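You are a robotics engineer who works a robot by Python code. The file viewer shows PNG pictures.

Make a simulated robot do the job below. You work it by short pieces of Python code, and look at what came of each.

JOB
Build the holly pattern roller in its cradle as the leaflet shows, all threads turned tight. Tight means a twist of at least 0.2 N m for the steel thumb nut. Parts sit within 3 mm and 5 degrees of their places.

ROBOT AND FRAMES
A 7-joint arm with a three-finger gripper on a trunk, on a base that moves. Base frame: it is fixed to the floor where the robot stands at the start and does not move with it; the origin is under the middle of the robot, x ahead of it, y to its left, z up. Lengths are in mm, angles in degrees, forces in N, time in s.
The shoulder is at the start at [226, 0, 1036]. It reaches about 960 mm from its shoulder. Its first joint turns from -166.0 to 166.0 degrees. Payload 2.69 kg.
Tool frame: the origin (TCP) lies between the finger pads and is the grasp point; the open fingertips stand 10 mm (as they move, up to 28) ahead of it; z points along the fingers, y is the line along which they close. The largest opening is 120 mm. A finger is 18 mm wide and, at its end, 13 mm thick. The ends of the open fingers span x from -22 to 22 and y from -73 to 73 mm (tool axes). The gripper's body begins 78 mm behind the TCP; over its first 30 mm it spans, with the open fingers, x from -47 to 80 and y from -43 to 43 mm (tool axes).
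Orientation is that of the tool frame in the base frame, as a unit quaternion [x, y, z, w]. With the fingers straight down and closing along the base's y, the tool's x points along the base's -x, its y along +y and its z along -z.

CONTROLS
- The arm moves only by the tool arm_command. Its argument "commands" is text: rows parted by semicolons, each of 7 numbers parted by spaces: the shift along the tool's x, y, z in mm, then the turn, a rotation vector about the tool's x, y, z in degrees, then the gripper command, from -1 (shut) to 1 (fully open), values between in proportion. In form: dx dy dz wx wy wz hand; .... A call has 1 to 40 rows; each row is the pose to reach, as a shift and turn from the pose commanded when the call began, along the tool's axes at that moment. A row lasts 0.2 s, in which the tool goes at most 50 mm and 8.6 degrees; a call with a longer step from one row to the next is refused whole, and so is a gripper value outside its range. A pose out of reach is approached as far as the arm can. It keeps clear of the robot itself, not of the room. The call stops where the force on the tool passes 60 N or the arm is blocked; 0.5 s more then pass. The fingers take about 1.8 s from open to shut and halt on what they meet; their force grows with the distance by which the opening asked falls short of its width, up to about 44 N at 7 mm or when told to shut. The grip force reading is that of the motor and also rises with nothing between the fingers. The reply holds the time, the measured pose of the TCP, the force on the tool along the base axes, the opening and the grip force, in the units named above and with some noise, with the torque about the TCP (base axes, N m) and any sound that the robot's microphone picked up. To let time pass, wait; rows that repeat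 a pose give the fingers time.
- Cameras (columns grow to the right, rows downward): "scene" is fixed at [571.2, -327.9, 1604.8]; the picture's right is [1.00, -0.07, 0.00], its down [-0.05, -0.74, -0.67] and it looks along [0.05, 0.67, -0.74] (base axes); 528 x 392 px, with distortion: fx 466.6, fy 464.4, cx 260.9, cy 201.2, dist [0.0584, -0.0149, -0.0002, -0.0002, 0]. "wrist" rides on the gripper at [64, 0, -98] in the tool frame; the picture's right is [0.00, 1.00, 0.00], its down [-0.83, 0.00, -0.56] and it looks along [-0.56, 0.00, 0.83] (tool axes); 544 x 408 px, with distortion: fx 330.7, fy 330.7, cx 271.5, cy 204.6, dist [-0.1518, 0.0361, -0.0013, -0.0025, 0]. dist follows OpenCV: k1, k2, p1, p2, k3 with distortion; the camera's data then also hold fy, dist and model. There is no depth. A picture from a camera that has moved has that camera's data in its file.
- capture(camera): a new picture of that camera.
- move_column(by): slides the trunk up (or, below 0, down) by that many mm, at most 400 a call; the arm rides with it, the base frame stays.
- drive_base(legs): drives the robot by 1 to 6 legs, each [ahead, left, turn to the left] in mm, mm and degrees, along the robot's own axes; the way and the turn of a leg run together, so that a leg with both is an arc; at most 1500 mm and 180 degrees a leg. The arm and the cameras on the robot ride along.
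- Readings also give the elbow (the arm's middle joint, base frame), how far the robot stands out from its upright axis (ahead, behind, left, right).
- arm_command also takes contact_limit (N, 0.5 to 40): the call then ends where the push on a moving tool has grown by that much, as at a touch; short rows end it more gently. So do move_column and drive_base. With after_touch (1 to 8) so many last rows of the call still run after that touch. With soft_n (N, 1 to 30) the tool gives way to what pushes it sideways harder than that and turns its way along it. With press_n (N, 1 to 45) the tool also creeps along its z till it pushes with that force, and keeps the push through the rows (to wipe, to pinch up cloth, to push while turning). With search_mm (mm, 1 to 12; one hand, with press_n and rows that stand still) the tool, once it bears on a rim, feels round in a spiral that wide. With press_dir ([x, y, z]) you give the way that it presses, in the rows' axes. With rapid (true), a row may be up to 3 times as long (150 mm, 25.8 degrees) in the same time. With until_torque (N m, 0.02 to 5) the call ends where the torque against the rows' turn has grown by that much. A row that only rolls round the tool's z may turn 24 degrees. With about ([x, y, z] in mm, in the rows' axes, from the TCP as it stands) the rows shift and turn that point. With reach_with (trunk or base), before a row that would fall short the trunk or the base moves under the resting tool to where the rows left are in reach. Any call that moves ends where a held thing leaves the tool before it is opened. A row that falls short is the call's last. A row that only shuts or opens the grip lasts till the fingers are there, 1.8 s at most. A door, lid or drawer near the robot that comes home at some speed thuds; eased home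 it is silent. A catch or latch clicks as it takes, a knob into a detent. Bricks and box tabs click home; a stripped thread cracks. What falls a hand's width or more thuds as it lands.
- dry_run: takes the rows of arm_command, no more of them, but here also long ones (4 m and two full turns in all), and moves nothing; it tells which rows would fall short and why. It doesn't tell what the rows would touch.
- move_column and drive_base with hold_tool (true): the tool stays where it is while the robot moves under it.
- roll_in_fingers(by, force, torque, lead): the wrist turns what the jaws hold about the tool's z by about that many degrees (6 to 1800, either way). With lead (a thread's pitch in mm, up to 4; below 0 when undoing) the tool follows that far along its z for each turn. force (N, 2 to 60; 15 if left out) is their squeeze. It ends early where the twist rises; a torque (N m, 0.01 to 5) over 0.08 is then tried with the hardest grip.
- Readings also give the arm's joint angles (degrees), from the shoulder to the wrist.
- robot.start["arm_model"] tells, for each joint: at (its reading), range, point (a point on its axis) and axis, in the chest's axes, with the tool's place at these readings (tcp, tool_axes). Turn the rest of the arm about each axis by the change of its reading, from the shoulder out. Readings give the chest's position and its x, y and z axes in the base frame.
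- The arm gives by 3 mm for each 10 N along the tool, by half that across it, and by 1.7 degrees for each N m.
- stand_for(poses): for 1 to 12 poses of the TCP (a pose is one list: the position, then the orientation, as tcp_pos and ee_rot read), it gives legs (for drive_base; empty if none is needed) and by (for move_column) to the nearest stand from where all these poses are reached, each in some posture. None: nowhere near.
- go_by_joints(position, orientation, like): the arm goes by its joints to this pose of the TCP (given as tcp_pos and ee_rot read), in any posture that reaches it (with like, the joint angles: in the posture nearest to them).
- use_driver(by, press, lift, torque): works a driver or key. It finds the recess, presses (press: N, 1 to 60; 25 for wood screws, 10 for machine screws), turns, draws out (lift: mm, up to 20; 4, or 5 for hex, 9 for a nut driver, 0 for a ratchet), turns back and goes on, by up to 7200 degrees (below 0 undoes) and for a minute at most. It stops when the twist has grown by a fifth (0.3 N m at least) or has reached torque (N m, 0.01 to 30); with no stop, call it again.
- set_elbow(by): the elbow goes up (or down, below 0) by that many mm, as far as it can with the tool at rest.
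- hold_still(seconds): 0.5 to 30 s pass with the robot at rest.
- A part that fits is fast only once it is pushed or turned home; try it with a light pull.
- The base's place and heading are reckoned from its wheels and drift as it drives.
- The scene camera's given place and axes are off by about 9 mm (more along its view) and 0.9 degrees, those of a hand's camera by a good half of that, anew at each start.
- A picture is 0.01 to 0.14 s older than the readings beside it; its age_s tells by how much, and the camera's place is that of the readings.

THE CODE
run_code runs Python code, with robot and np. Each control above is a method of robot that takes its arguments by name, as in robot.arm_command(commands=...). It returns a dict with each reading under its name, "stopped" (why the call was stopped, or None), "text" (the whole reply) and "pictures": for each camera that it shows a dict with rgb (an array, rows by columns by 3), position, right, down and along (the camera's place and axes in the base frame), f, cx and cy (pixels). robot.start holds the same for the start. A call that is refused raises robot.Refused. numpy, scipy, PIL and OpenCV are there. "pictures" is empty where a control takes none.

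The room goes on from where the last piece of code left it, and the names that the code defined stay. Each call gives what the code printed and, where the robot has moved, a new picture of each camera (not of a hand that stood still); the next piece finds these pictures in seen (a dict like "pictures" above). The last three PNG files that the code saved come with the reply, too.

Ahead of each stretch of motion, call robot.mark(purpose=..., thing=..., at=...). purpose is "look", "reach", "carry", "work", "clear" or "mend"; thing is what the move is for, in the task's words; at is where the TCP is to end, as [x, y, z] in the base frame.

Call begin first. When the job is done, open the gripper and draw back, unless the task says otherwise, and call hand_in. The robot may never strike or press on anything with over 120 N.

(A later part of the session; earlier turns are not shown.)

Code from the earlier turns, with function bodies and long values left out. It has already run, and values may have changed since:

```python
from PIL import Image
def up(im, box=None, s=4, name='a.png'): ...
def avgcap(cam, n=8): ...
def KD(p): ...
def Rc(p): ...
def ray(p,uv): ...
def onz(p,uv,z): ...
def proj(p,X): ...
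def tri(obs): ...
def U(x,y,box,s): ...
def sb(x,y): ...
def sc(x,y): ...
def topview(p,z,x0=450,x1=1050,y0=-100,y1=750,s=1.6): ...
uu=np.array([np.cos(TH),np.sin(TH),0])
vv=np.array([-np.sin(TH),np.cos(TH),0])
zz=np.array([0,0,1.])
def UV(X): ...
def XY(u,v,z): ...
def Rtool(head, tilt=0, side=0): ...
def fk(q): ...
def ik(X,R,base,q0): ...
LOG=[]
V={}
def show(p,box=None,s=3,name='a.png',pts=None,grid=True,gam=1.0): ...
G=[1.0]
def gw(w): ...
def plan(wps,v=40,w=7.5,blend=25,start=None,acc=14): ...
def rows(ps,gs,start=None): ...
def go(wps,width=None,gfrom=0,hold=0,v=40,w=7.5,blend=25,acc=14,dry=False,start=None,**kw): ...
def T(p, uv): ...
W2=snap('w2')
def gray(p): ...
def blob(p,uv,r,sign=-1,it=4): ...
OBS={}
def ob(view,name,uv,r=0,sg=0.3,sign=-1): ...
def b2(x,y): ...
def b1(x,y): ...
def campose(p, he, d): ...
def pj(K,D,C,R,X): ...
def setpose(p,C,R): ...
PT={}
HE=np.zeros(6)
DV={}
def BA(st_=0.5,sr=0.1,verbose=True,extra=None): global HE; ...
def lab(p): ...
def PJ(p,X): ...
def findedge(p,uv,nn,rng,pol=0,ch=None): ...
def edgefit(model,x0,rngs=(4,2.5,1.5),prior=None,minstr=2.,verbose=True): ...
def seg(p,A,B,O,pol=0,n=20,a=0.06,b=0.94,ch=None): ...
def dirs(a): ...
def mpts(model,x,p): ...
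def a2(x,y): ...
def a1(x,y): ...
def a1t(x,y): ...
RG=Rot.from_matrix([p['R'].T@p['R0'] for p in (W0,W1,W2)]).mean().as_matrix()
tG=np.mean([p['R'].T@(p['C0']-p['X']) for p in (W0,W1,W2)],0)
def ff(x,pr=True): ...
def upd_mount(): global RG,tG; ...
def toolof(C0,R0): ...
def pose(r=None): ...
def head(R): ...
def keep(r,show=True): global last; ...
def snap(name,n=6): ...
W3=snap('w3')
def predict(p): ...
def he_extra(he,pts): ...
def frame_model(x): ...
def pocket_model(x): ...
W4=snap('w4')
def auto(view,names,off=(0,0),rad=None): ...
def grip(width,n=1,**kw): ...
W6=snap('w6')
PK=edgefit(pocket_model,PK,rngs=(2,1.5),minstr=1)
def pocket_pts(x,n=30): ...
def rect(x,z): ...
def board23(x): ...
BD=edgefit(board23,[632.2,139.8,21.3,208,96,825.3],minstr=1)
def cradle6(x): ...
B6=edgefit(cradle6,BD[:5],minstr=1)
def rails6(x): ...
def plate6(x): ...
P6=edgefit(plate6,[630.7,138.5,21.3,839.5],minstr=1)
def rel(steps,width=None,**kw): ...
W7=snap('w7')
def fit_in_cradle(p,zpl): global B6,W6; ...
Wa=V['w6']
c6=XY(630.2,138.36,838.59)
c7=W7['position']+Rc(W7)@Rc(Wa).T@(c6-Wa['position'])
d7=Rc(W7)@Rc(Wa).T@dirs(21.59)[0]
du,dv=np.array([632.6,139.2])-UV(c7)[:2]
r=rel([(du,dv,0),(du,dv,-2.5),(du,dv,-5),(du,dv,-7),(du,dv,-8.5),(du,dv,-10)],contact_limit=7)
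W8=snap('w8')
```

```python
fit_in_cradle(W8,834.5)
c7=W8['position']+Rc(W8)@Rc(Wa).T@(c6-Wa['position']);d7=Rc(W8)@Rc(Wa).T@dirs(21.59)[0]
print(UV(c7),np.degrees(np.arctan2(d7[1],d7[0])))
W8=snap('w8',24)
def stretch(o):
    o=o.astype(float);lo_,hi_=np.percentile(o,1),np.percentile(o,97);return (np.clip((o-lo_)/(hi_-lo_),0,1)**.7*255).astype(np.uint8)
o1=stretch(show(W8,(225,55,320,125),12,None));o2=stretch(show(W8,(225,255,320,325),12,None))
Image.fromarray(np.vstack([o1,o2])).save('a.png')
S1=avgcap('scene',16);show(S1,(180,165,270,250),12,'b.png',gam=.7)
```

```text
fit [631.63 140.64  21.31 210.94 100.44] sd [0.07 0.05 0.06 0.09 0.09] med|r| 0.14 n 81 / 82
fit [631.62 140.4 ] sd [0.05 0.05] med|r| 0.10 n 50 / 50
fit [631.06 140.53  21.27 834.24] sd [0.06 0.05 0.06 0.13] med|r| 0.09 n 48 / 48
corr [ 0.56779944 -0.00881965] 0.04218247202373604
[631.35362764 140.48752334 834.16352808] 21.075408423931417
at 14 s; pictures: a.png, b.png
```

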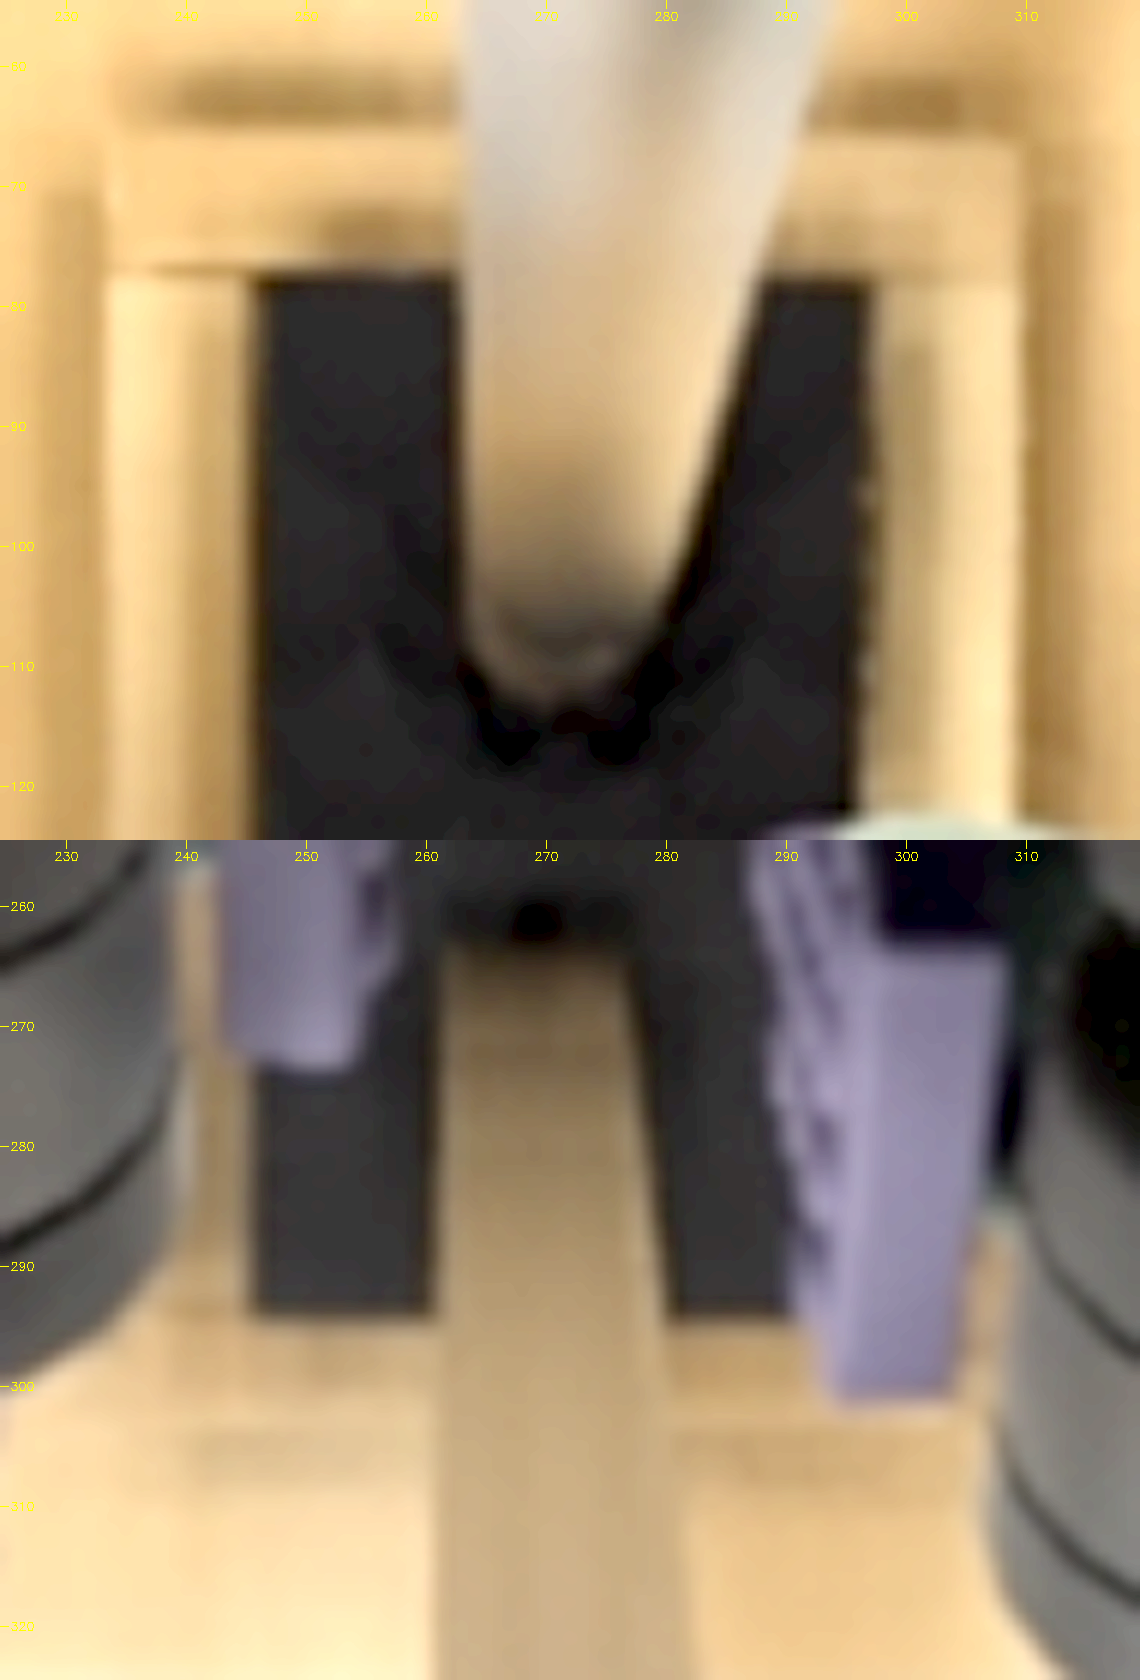

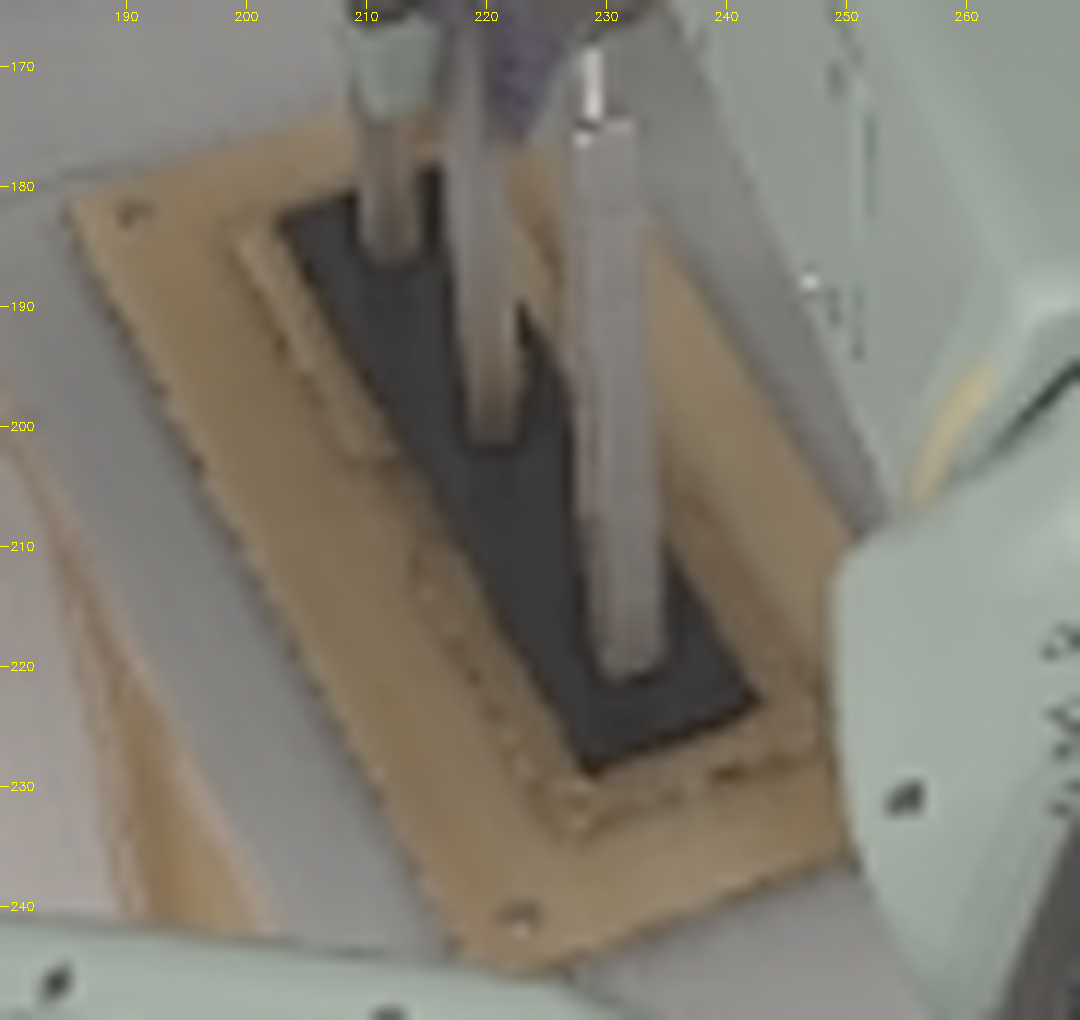

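```python
p=W8;zp=834.2
fit_in_cradle(W8,834.5)
a,b=dirs(B6[2]);c=XY(B6[0],B6[1],0)
def edge_at(p,uv,n,z,pol=0,ch=None,rng=2):
    uv=np.array(uv,float);q,ok,s=findedge(p,uv,np.tile(np.array(n,float),(len(uv),1)),rng,pol,ch);X=onz(p,q,z)-c
    return np.c_[X@a,X@b].round(2).T
print('plate left top',edge_at(p,[(245.5,y) for y in range(82,150,8)],(-1,0),zp,1))
print('plate left bot',edge_at(p,[(245.3,y) for y in range(277,293,3)],(-1,0),zp,1))
print('plate right top',edge_at(p,[(297,y) for y in range(82,122,5)],(1,0),zp,1))
print('rail outer left',edge_at(p,[(233.3,y) for y in range(80,150,8)],(-1,0),829.8,-1))
print('rail outer right',edge_at(p,[(309.5,y) for y in range(80,122,5)],(1,0),829.8,-1))
print('rod3 L',edge_at(p,[(261,y) for y in range(270,293,4)],(-1,0),zp+15,-1))
print('rod3 R',edge_at(p,[(277.5+(y-270)*.11,y) for y in range(270,293,4)],(1,0),zp+15,-1))
print('plate top',edge_at(p,[(x,77.3) for x in (249,253,257,260,290,293,295)],(0,-1),zp,1))
print('plate bot',edge_at(p,[(x,294.5) for x in (249,253,257,283,286,288)],(0,1),zp,1))
print('rail top',edge_at(p,[(x,65.5) for x in (241,245,249,253,257,297,301,305)],(0,-1),829.8,-1))
print('rail bot',edge_at(p,[(x,303) for x in (243,247,251,255,285,289,293)],(0,1),829.8,-1))
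```

```text
fit [631.66 140.61  21.3  210.95 100.5 ] sd [0.07 0.05 0.06 0.09 0.09] med|r| 0.10 n 80 / 82
fit [631.61 140.39] sd [0.05 0.05] med|r| 0.11 n 50 / 50
fit [631.05 140.53  21.26 834.26] sd [0.06 0.05 0.06 0.13] med|r| 0.08 n 48 / 48
corr [ 0.58825015 -0.02789482] 0.041690321176503176
plate left top [[-17.48 -17.48 -17.48 -17.36 -17.42 -17.35 -17.35 -17.02 -17.09]
 [ 71.53  66.29  61.05  55.81  50.57  45.32  40.06  34.8   29.52]]
plate left bot [[-17.41 -17.5  -17.46 -17.55 -17.56 -17.71]
 [-61.65 -63.91 -66.18 -68.45 -70.74 -73.05]]
plate right top [[16.94 16.84 17.24 17.76 17.78 17.14 16.65 16.53]
 [71.93 68.64 65.37 62.1  58.82 55.53 52.24 48.95]]
rail outer left [[-25.63 -25.63 -25.65 -25.42 -25.37 -25.37 -25.61 -25.84 -25.51]
 [ 73.83  68.48  63.13  57.79  52.44  47.09  41.72  36.35  30.97]]
rail outer right [[25.55 25.49 25.64 25.59 25.59 25.56 25.43 25.45 25.4 ]
 [74.43 71.08 67.73 64.38 61.03 57.68 54.33 50.97 47.62]]
rod3 L [[ -5.8   -5.82  -5.77  -5.89  -5.92  -5.92]
 [-51.01 -53.78 -56.58 -59.39 -62.22 -65.07]]
rod3 R [[  4.41   4.96   5.14   5.63   5.84   6.29]
 [-50.94 -53.71 -56.51 -59.32 -62.15 -64.99]]
plate top [[-14.89 -12.26  -9.63  -7.66  12.06  14.04  15.36]
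 [ 74.9   74.88  74.68  74.85  74.81  74.98  74.91]]
plate bot [[-14.95 -12.08  -9.22   9.41  11.56  13.  ]
 [-75.08 -75.11 -75.05 -74.97 -74.99 -74.99]]
rail top [[-20.57 -17.89 -15.21 -12.53  -9.85  16.96  19.65  22.35]
 [ 83.78  83.66  83.69  83.66  83.73  83.76  83.73  83.67]]
rail bot [[-19.68 -16.74 -13.8  -10.85  11.21  14.16  17.1 ]
 [-84.15 -84.07 -84.21 -84.08 -83.97 -83.96 -83.65]]
at 14 s; pictures: a.png
```

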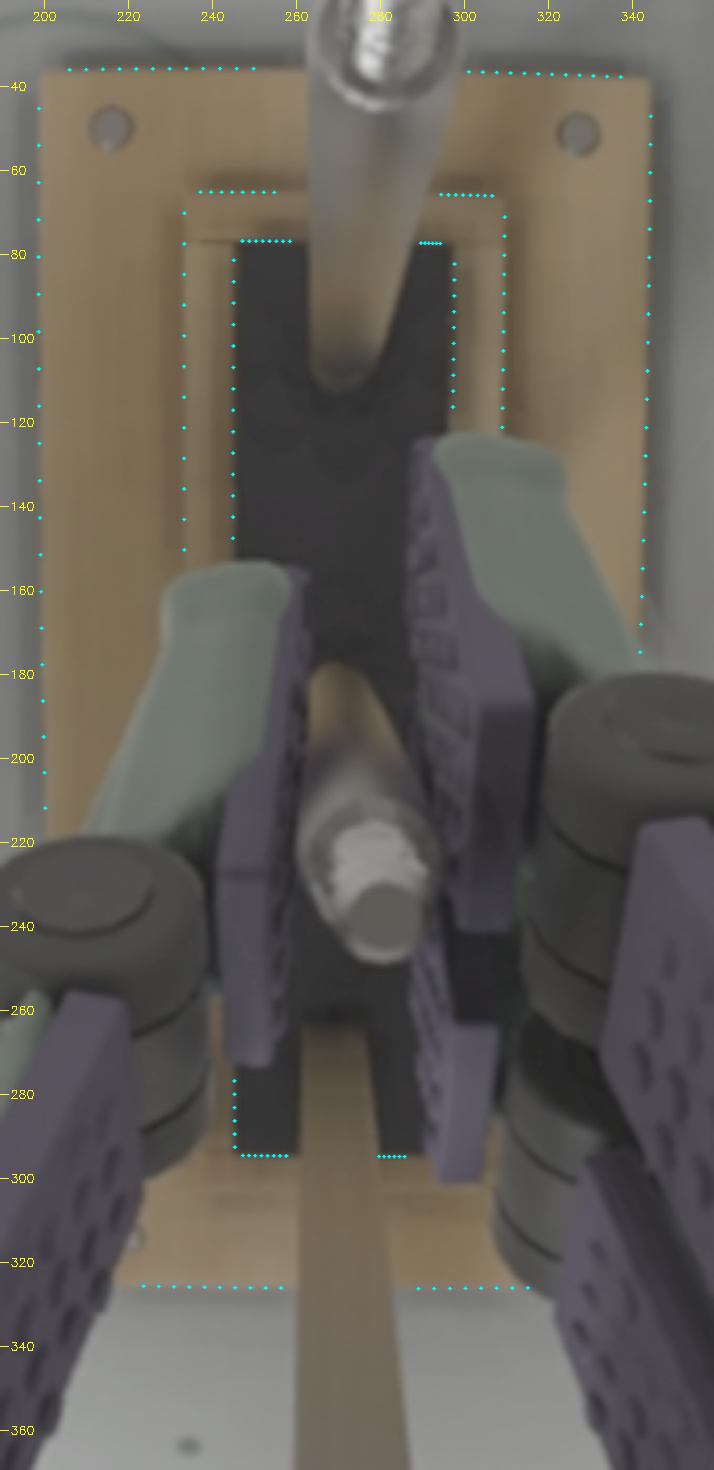

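```python
du,dv=0.45,-0.1
r=rel([(du,dv,0.3),(du,dv,-1.5),(du,dv,-3.5),(du,dv,-5.5),(du,dv,-7),(du,dv,-8.5),(du,dv,-10)],contact_limit=7)
W9=snap('w9');show(W9,(190,20,360,370),4.2,'a.png',gam=.7)
```

```text
t 15.7 stop stopped in row 4: the force on the tool changed by as much as was asked; the commanded pose now lies on the row's line, as far along as the tool got | uvz [633.43 144.6  944.92] (raw [633.  144.9 945.1] ) head 110.92 zuv [ 0.0044  0.4223 -0.9065] F [-0.4 -0.2 -1.6] T [ 0.01 -0.01  0.02] w 9.8 43.5
   q [59.5, 109.3, -72.5, 138.3, -60.3, 62.1, -9.2] elbow [ 544. -306. 1163.] trunk [-613.0, 0.0] {"joints allow a turn about the tool's z of": [190.0, -170.0], 'stopped in row 4': "the force on the tool changed by as much as was asked; the commanded pose now lies on the row's line, as far along as the tool got"}
at 16 s; pictures: scene, wrist, a.png
```

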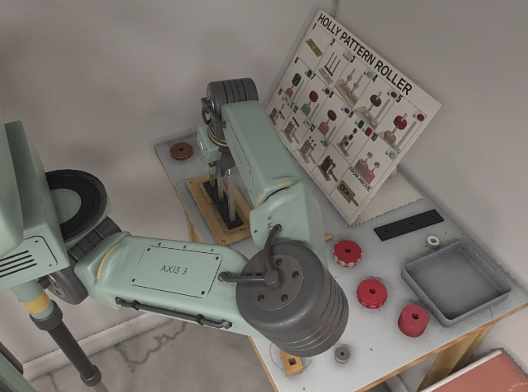

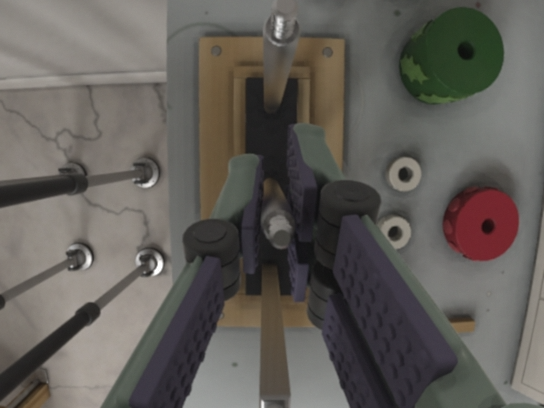

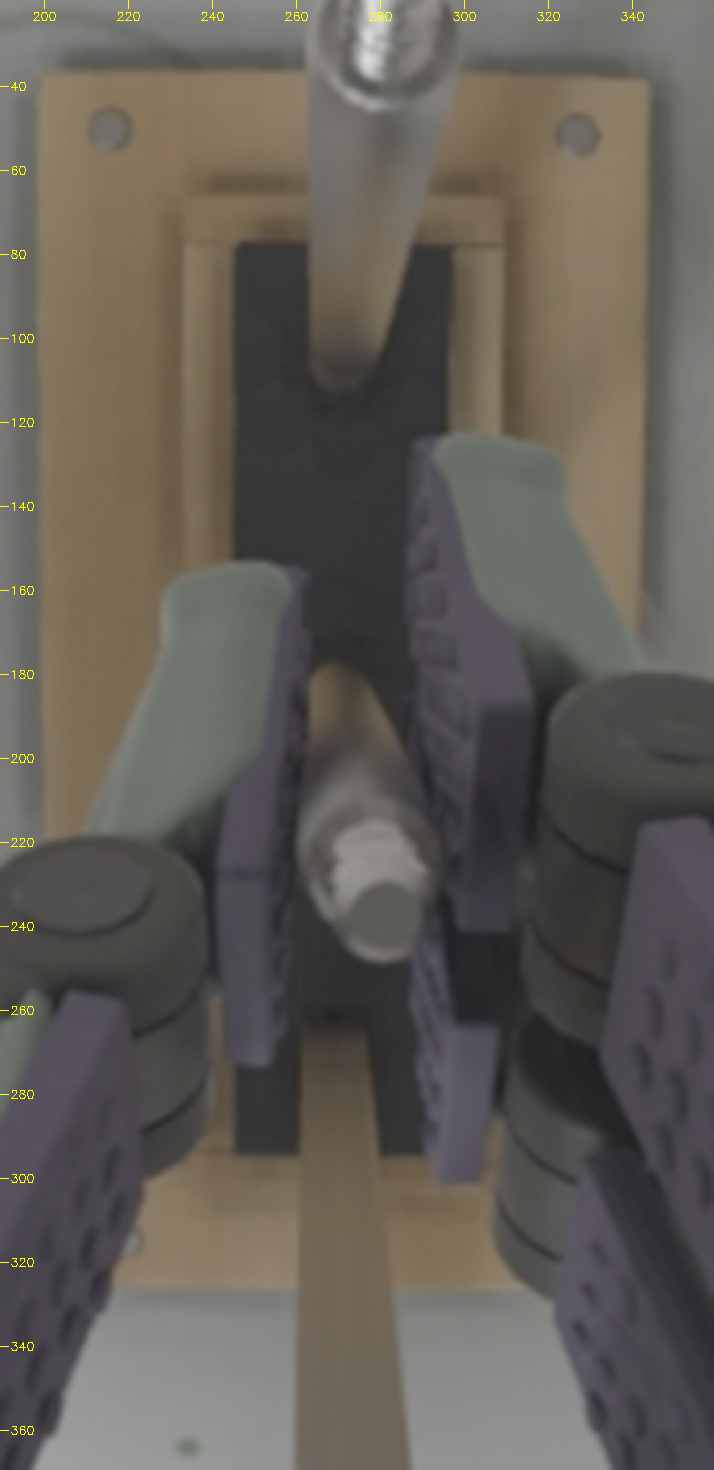

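```python
p=W9=snap('w9',16)
fit_in_cradle(W9,834.5)
a,b=dirs(B6[2]);c=XY(B6[0],B6[1],0);zp=P6[3]
print('plate left top',edge_at(p,[(245.5,y) for y in range(82,150,8)],(-1,0),zp,1))
print('plate left bot',edge_at(p,[(245.3,y) for y in range(277,293,3)],(-1,0),zp,1))
print('plate right top',edge_at(p,[(297,y) for y in range(82,122,5)],(1,0),zp,1))
print('rail outer left',edge_at(p,[(233.3,y) for y in range(80,150,8)],(-1,0),829.8,-1))
print('rail outer right',edge_at(p,[(309.5,y) for y in range(80,122,5)],(1,0),829.8,-1))
for l in LOG[-5:]: print(l['wrist_force'],l['ft_torque'])
```

```text
fit [631.6  140.58  21.24 211.05 100.43] sd [0.07 0.05 0.06 0.09 0.09] med|r| 0.12 n 81 / 82
fit [631.56 140.39] sd [0.05 0.07] med|r| 0.15 n 50 / 50
fit [631.17 140.69  21.29 834.28] sd [0.06 0.05 0.06 0.14] med|r| 0.10 n 48 / 48
corr [ 0.41092698 -0.20503296] -0.043551180255303024
plate left top [[-17.03 -17.09 -17.07 -17.04 -16.69 -16.74 -16.87 -16.95 -17.  ]
 [ 70.8   65.66  60.52  55.38  50.24  45.1   39.95  34.78  29.6 ]]
plate left bot [[-16.77 -16.82 -16.84 -16.85 -16.98 -17.03]
 [-59.76 -61.97 -64.2  -66.43 -68.67 -70.93]]
plate right top [[16.99 17.12 17.2  16.42 16.26 16.22 16.34 16.37]
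 [71.22 68.01 64.79 61.56 58.34 55.13 51.91 48.7 ]]
rail outer left [[-25.5  -25.52 -25.61 -25.69 -25.65 -25.69 -25.76 -25.56 -25.31]
 [ 74.06  68.71  63.36  58.01  52.66  47.31  41.95  36.58  31.19]]
rail outer right [[25.65 25.6  25.6  25.54 25.4  25.46 25.4  25.57 25.5 ]
 [74.71 71.35 68.   64.65 61.3  57.95 54.6  51.25 47.89]]
[0.3, 0.4, -0.3] [0.1, 0.02, 0.05]
[-1.3, 0.5, -3.5] [0.03, 0.01, 0.02]
[0.1, 0.0, -2.5] [0.04, 0.04, -0.03]
[0.6, 0.8, -3.1] [-0.02, -0.01, -0.01]
[-0.3, -0.3, -1.6] [0.01, -0.01, 0.02]
at 16 s; pictures: a.png
```

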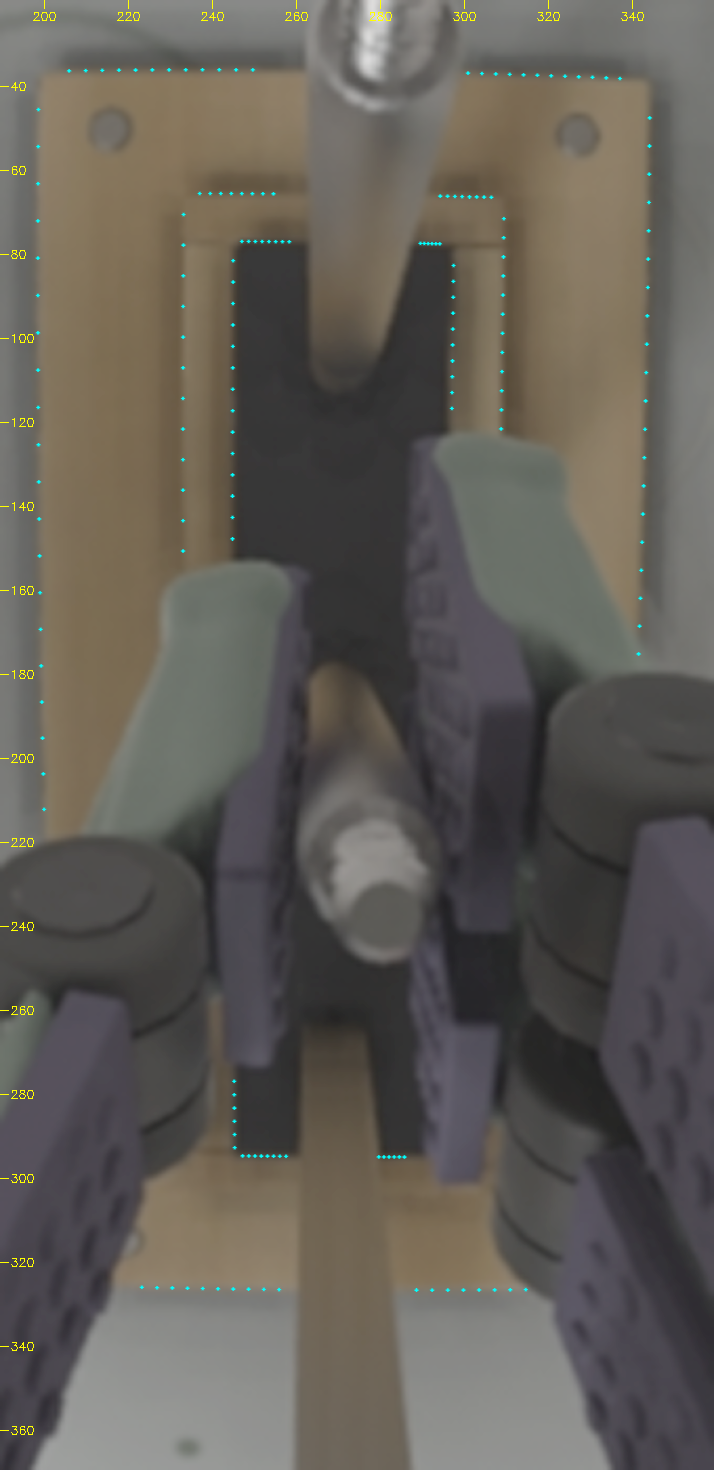

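```python
def search(press=10,mm=2,n=2):
    X,R=pose();d=R.T@(-zz)
    r=robot.arm_command(commands='; '.join(['0 0 0 0 0 0 %.4f'%G[0]]*n),press_n=press,search_mm=mm,press_dir=d.round(4).tolist())
    return keep(r)
r=search(9,2)
W10=snap('w10');show(W10,(190,20,360,370),4.2,'a.png',gam=.7)
```

```text
t 32.5 stop None | uvz [631.53 145.87 939.88] (raw [631.9 145.6 940.4] ) head 111.29 zuv [ 0.0165  0.4225 -0.9062] F [-0.2  0.1  4.4] T [ 0.1  -0.1   0.08] w 9.6 43.5
   q [59.4, 109.1, -73.0, 139.2, -62.0, 61.3, -8.8] elbow [ 543. -307. 1161.] trunk [-613.0, 0.0] {"joints allow a turn about the tool's z of": [190.0, -170.0], 'the tool went since the first touch': [-2.3, 0.2, -4.4]}
at 32 s; pictures: scene, wrist, a.png
```

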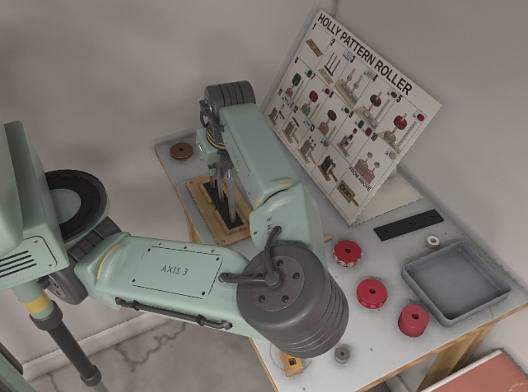

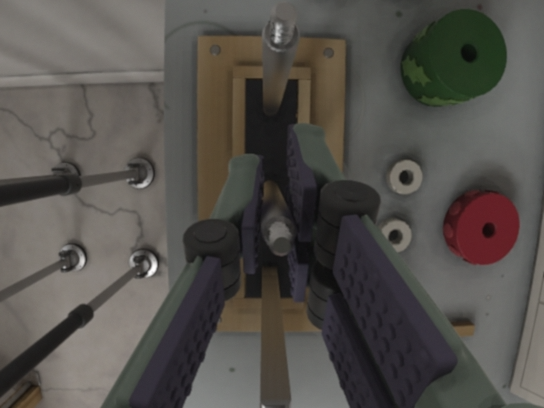

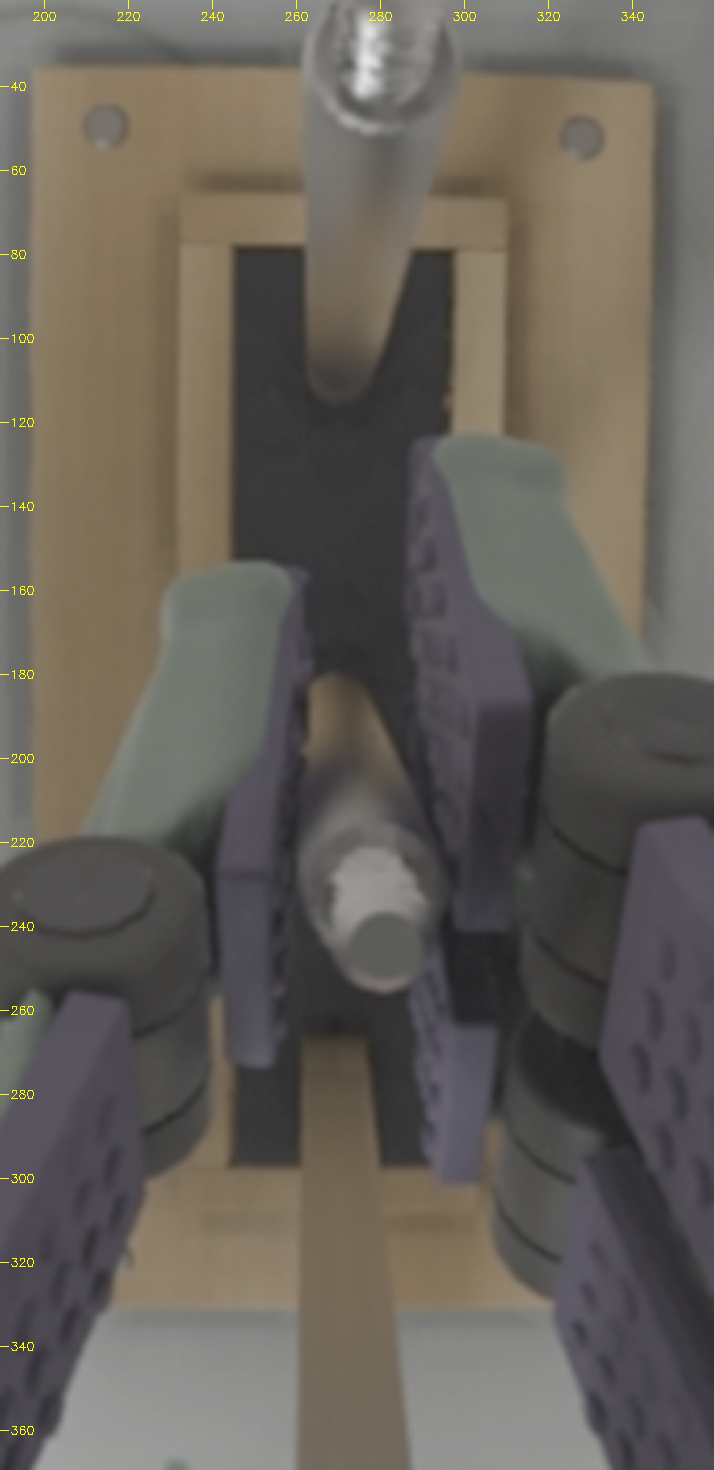

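```python
print('skirting',UV(onz(V['w6'],[(5,87),(90,84),(168,81.5)],0)).round(0))
X,R=pose()
robot.mark(purpose='clear',thing='frame with three rods',at=XY(632,150,1018).tolist())
r=grip(30)
HD=90+PK[2];Rv=Rtool(HD)
X,R=pose()
r=go([(X-30*R[:,2],R),(XY(632,150,1018),Rv)],width=38,v=30,w=6.5,acc=10)
W11=snap('w11');show(W11,None,2.5,'a.png',pts=list(predict(W11).values()))
S1=avgcap('scene',12);show(S1,(180,115,270,250),9,'b.png',gam=.7)
```

```text
skirting [[-276.  407.    0.]
 [  42.  401.    0.]
 [ 306.  399.    0.]]
t 33.6 stop None | uvz [631.52 145.99 940.03] (raw [631.9 145.7 940.6] ) head 111.26 zuv [ 0.0171  0.4226 -0.9062] F [ 0.3  0.2 -0.6] T [ 0.01  0.02 -0.01] w 30.0 0.0
   q [59.5, 109.0, -72.9, 139.2, -62.0, 61.3, -8.7] elbow [ 543. -307. 1161.] trunk [-613.0, 1.0] {"joints allow a turn about the tool's z of": [190.0, -170.0]}
t 35.5 stop None | uvz [ 632.78  150.1  1015.79] (raw [ 632.7  150.9 1015.6] ) head 111.53 zuv [ 0.0052 -0.0043 -1.    ] F [-0.5 -0.8  0.1] T [ 0.01 -0.01  0.02] w 37.7 0.0
   q [38.0, 114.1, -64.8, 123.5, -56.2, 95.9, 2.9] elbow [ 619. -207. 1195.] trunk [-613.0, 1.0] {"joints allow a turn about the tool's z of": [170.0, -180.0]}
at 35 s; pictures: scene, wrist, a.png, b.png
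```

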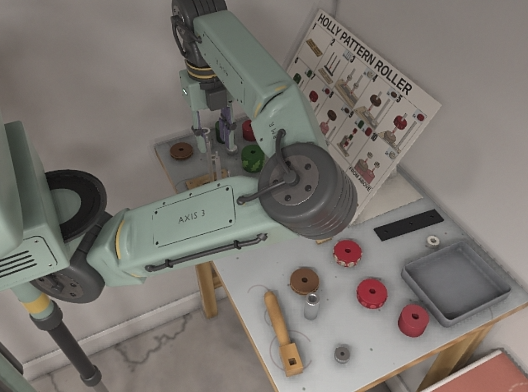

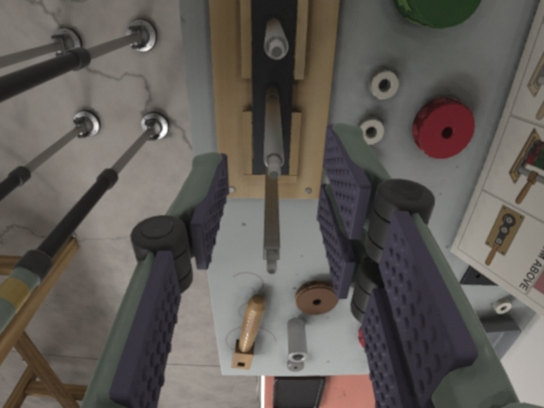

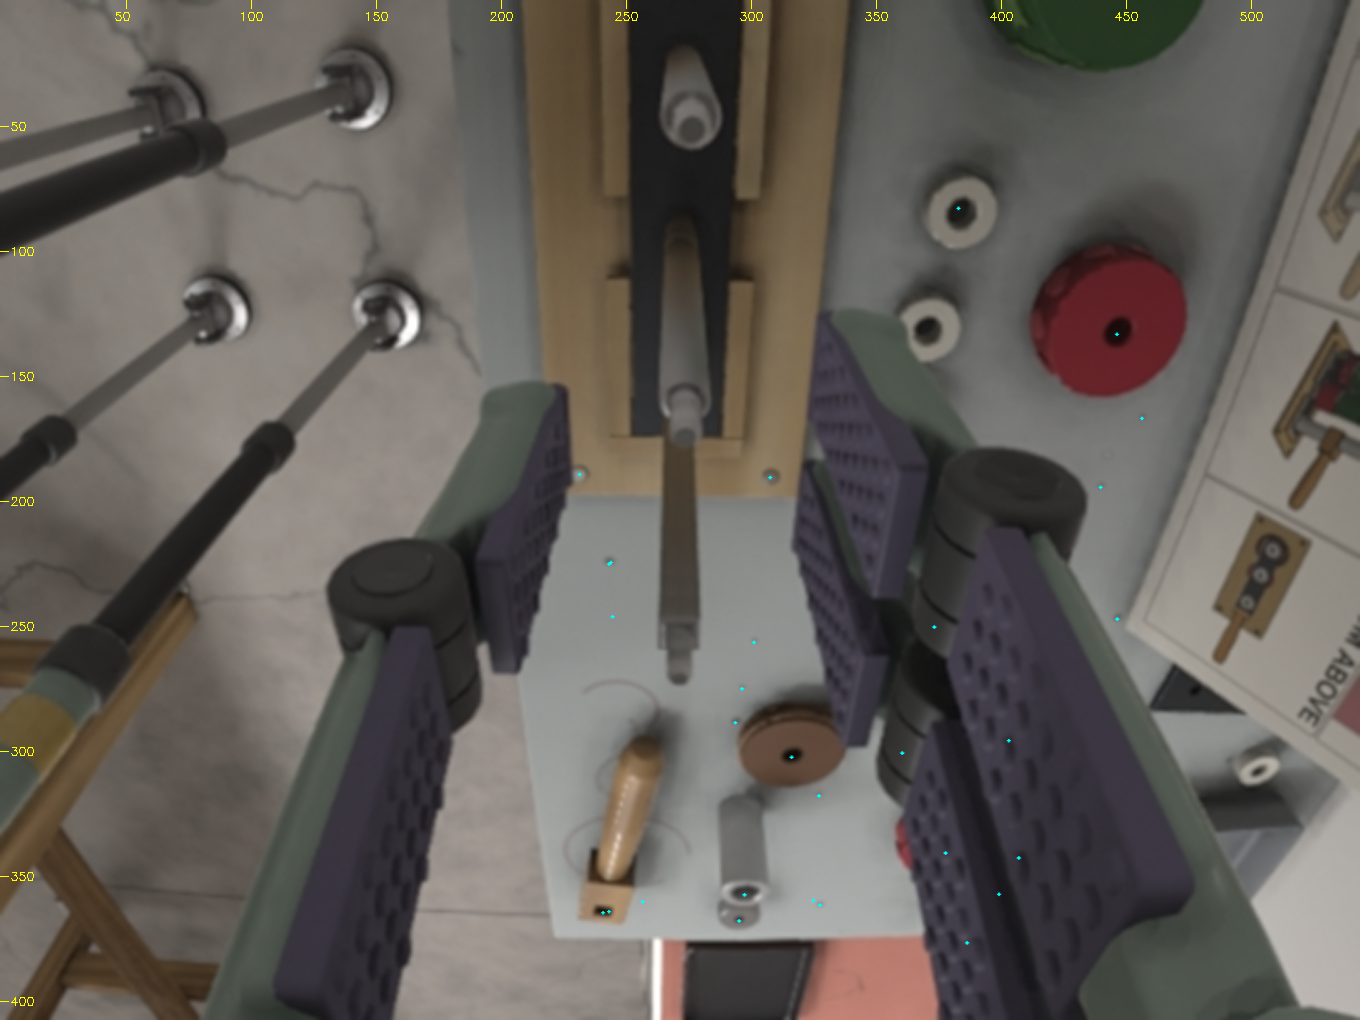

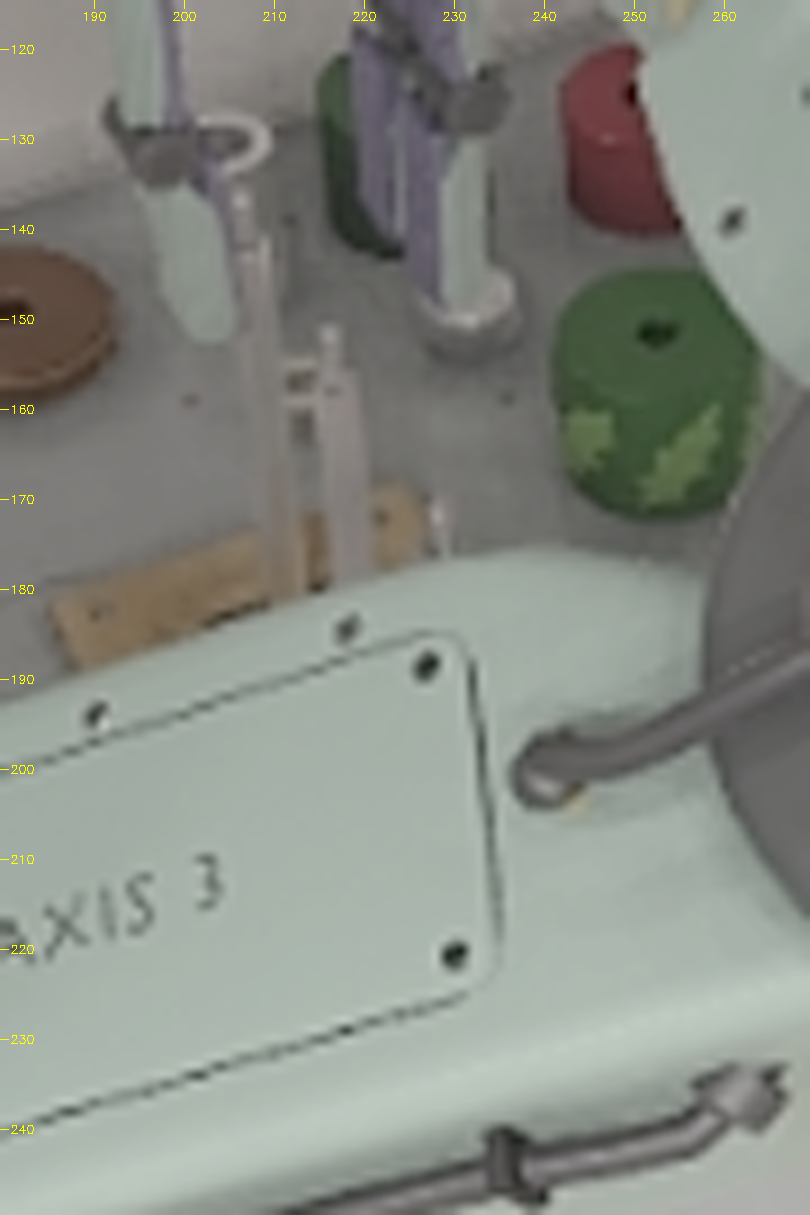

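```python
for n in ('tip1','tip2','tip3'):
    for k in [k for k in OBS if k[1]==n]: OBS[(k[0],'old'+n)]=OBS.pop(k)
    PT['old'+n]=PT.pop(n)
PT.pop('white2')
auto('w11',['scr1','scr2','sp10','sp7','sp6','sp3','sp4','sp9','sp11','sp12','redB','brown2','sp2'])
auto('w10',['scr3','scr4','sp10','sp13','sp11','sp12','sp9','redB','holly'],off=(1.5,1))
ob('w3','sp12',(334.5,308.5),2.2)
BA(0.7,0.08,extra=he_extra);print(tG,tG+RG@HE[:3])
show(W11,(240,0,470,290),4.8,'a.png',gam=.8)
```

```text
skip scr1 [0. 0.] 0
skip scr3 [-3.1 -2.5] 14.1
skip scr4 [-3.3 -2.4] 18.6
skip sp10 [0. 0.] 0
skip sp13 [-3.8 -1.9] 21.2
skip sp11 [0. 0.] 0
skip sp12 [0. 0.] 0
skip redB [-3.9 -2.9] 43.2
skip holly [-4.5 -2.5] 28.7
HE [-2.62 -2.37  4.81  0.56  0.41 -0.57] sd [0.36 0.6  0.96 0.08 0.06 0.08 1.21] ZT 819.69 cost 31.1 162
s0 [ -5.37  -1.93 -13.47   0.55   0.21  -0.86] rms 0.21 [('sleeve2', [0.1, 1.2])]
w0 [-3.47 -3.68  0.16 -0.01 -0.04 -0.33] rms 0.06 []
w1 [ 0.41 -0.33  0.26 -0.04  0.   -0.  ] rms 0.07 []
w10 [-0.61 -0.81 -0.38 -0.03  0.06 -0.07] rms 0.13 []
w11 [ 0.35 -0.05  0.25 -0.01 -0.    0.06] rms 0.09 []
w2 [ 0.91  0.54  0.24 -0.02 -0.02 -0.03] rms 0.20 [('scr3', [0.9, 0.1])]
w3 [-0.46  0.63 -0.17  0.02  0.02 -0.02] rms 0.12 []
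w4 [-0.32 -0.48 -0.08  0.03 -0.01 -0.03] rms 0.18 []
w6 [-0.19  0.58 -0.13  0.05 -0.01  0.07] rms 0.11 []
[ 64.21336923  -0.40313767 -98.78505503] [ 63.49838862  -3.02496596 -93.47136263]
at 35 s; pictures: a.png
```

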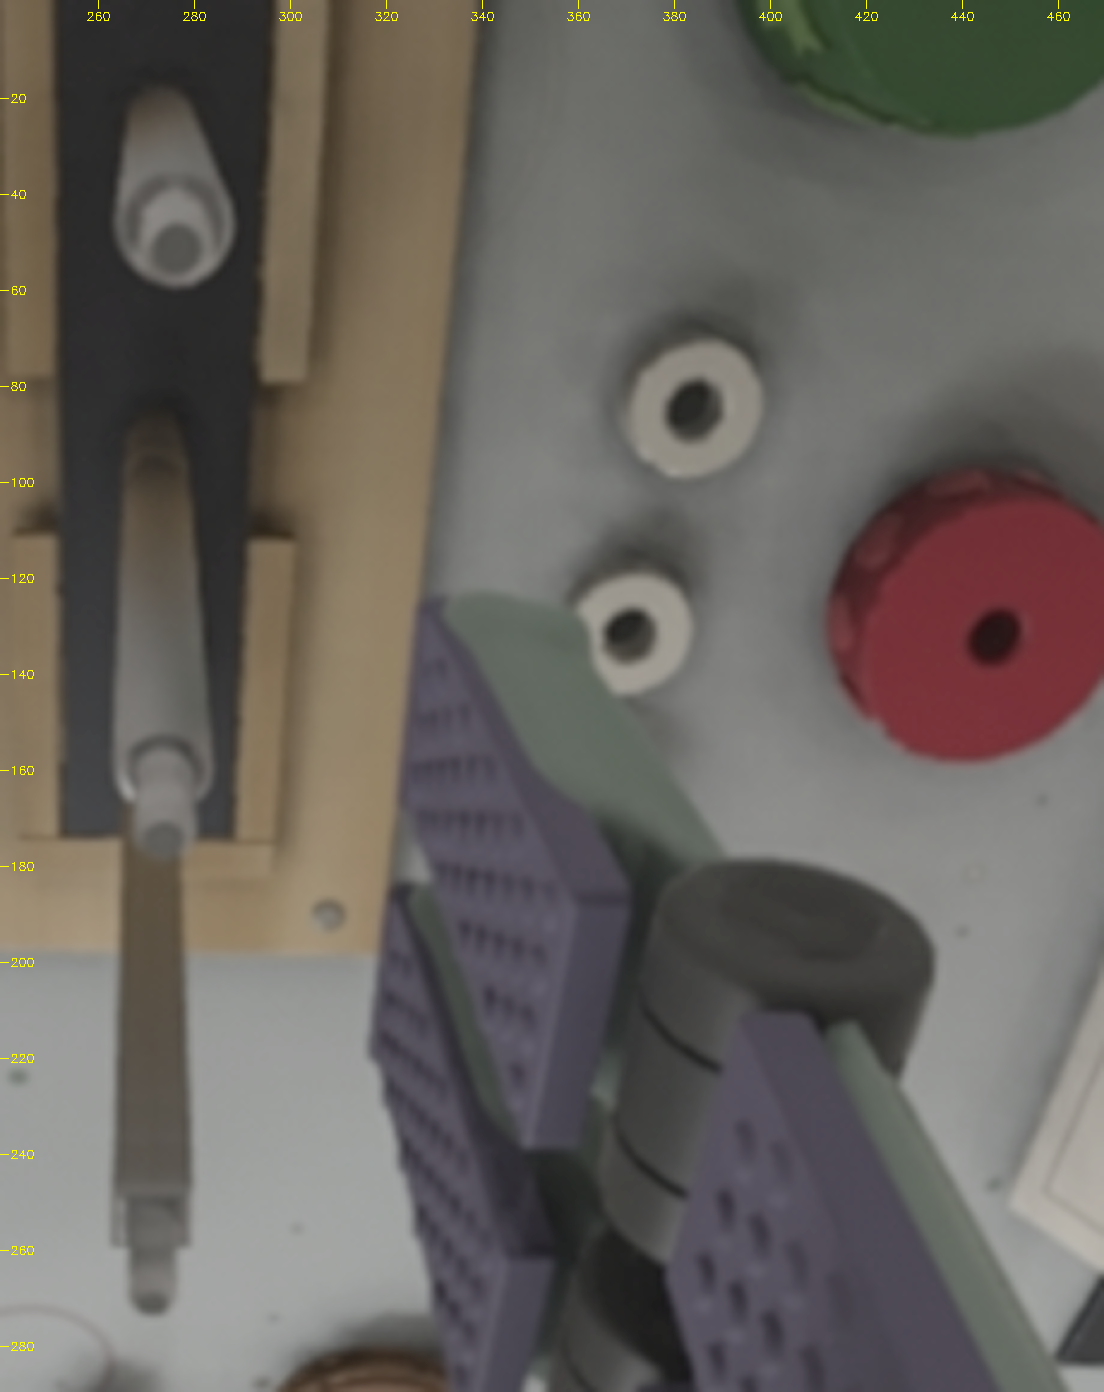

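```python
OBS.pop(('w10','sp9'),None);DV.pop('w10');setpose(W10,*campose(W10,HE,np.zeros(6)))
auto('w10',['scr3','scr4','sp10','sp13','sp11','sp12','sp9','redB','holly'],off=(-2,-1.5))
BA(0.7,0.08,extra=he_extra,verbose=False);print(DV['w10'],DV['w11'])
def circ(p,c,r,pol=0,a0=0,a1=360,n=28,ch=None,e1=uu,e2=vv):
    t=np.radians(np.linspace(a0,a1,n,endpoint=False)+(a1-a0)/n/2)[:,None];O=np.cos(t)*e1+np.sin(t)*e2
    return (p,c+r*O,O,-np.sin(t)*e1+np.cos(t)*e2,pol,ch)
def away(p,c):
    d=UV(c-p['position']);return np.degrees(np.arctan2(d[1],d[0]))
def fit_ring(views,x0,polo=-1,poli=1,ch=None,fixz=None,**kw):
    """x: u,v,ztop,Router,Rhole. outer: the far half of the top rim; hole: whole rim"""
    def m(x):
        c=XY(*x[:3]);o=[]
        for p in views:
            a=away(p,XY(*x0[:3]));o+=[circ(p,c,x[3],polo,a-85,a+85,ch=ch),circ(p,c,x[4],poli)]
        return o
    x=edgefit(m,x0,prior=(lambda x:[(x[2]-fixz)/0.02]) if fixz else None,**kw);return x,m
W6=V['w6']
vs=[W2,W3,W4,W6,W10,W11]
w2,m=fit_ring(vs,[726.5,150.5,830,11.5,5.5],rngs=(3,2,1.5))
w3,m3=fit_ring([W2,W4,W11],[722,109,830,11.5,5.5],rngs=(3,2,1.5))
rB,mB=fit_ring([W6,W10,W11],[*UV(PT['redB']),27,5.5],polo=-1,ch=(1,-.5,-.5),poli=1,rngs=(3,2,1.5))
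def rod_model(x):
    c=XY(x[0],x[1],0)
    return [circ(W11,c+zz*x[2],x[3],1),circ(W11,c+zz*x[4],x[5],-1,-180-20,20)]
for n,uv in (('t1',(276,51)),('t2',(273.7,174.3)),('t3',(271.2,271))): print(n,UV(onz(W11,uv,974.8)).round(2))
show(W11,(240,0,470,290),4.8,'a.png',gam=.8,pts=np.r_[mpts(m,w2,W11),mpts(m3,w3,W11),mpts(mB,rB,W11)])
show(W4,(420,210,544,290),8,'b.png',pts=np.r_[mpts(m,w2,W4),mpts(m3,w3,W4)])
```

```text
HE [-2.55 -2.83  4.75  0.59  0.45 -0.61] sd [0.35 0.59 0.95 0.08 0.06 0.08 1.19] ZT 819.02 cost 31.6 178
[ 0.98505459 -0.23893585  0.61856291  0.01619587 -0.06627079  0.02165611] [-0.29499814 -0.26496252  0.26365357 -0.04091182  0.03512797  0.0311096 ]
fit [727.38 151.27 828.9   11.99   5.32] sd [0.04 0.03 0.09 0.04 0.03] med|r| 0.17 n 336 / 336
fit [721.96 108.59 829.02  11.95   5.28] sd [0.06 0.05 0.11 0.06 0.04] med|r| 0.14 n 163 / 168
fit [789.28 115.21 839.51  26.38   5.29] sd [0.26 0.1  0.37 0.07 0.04] med|r| 0.12 n 168 / 168
t1 [632.1  195.84 974.8 ]
t2 [631.86 142.3  974.8 ]
t3 [631.32  80.61 974.8 ]
at 35 s; pictures: a.png, b.png
```

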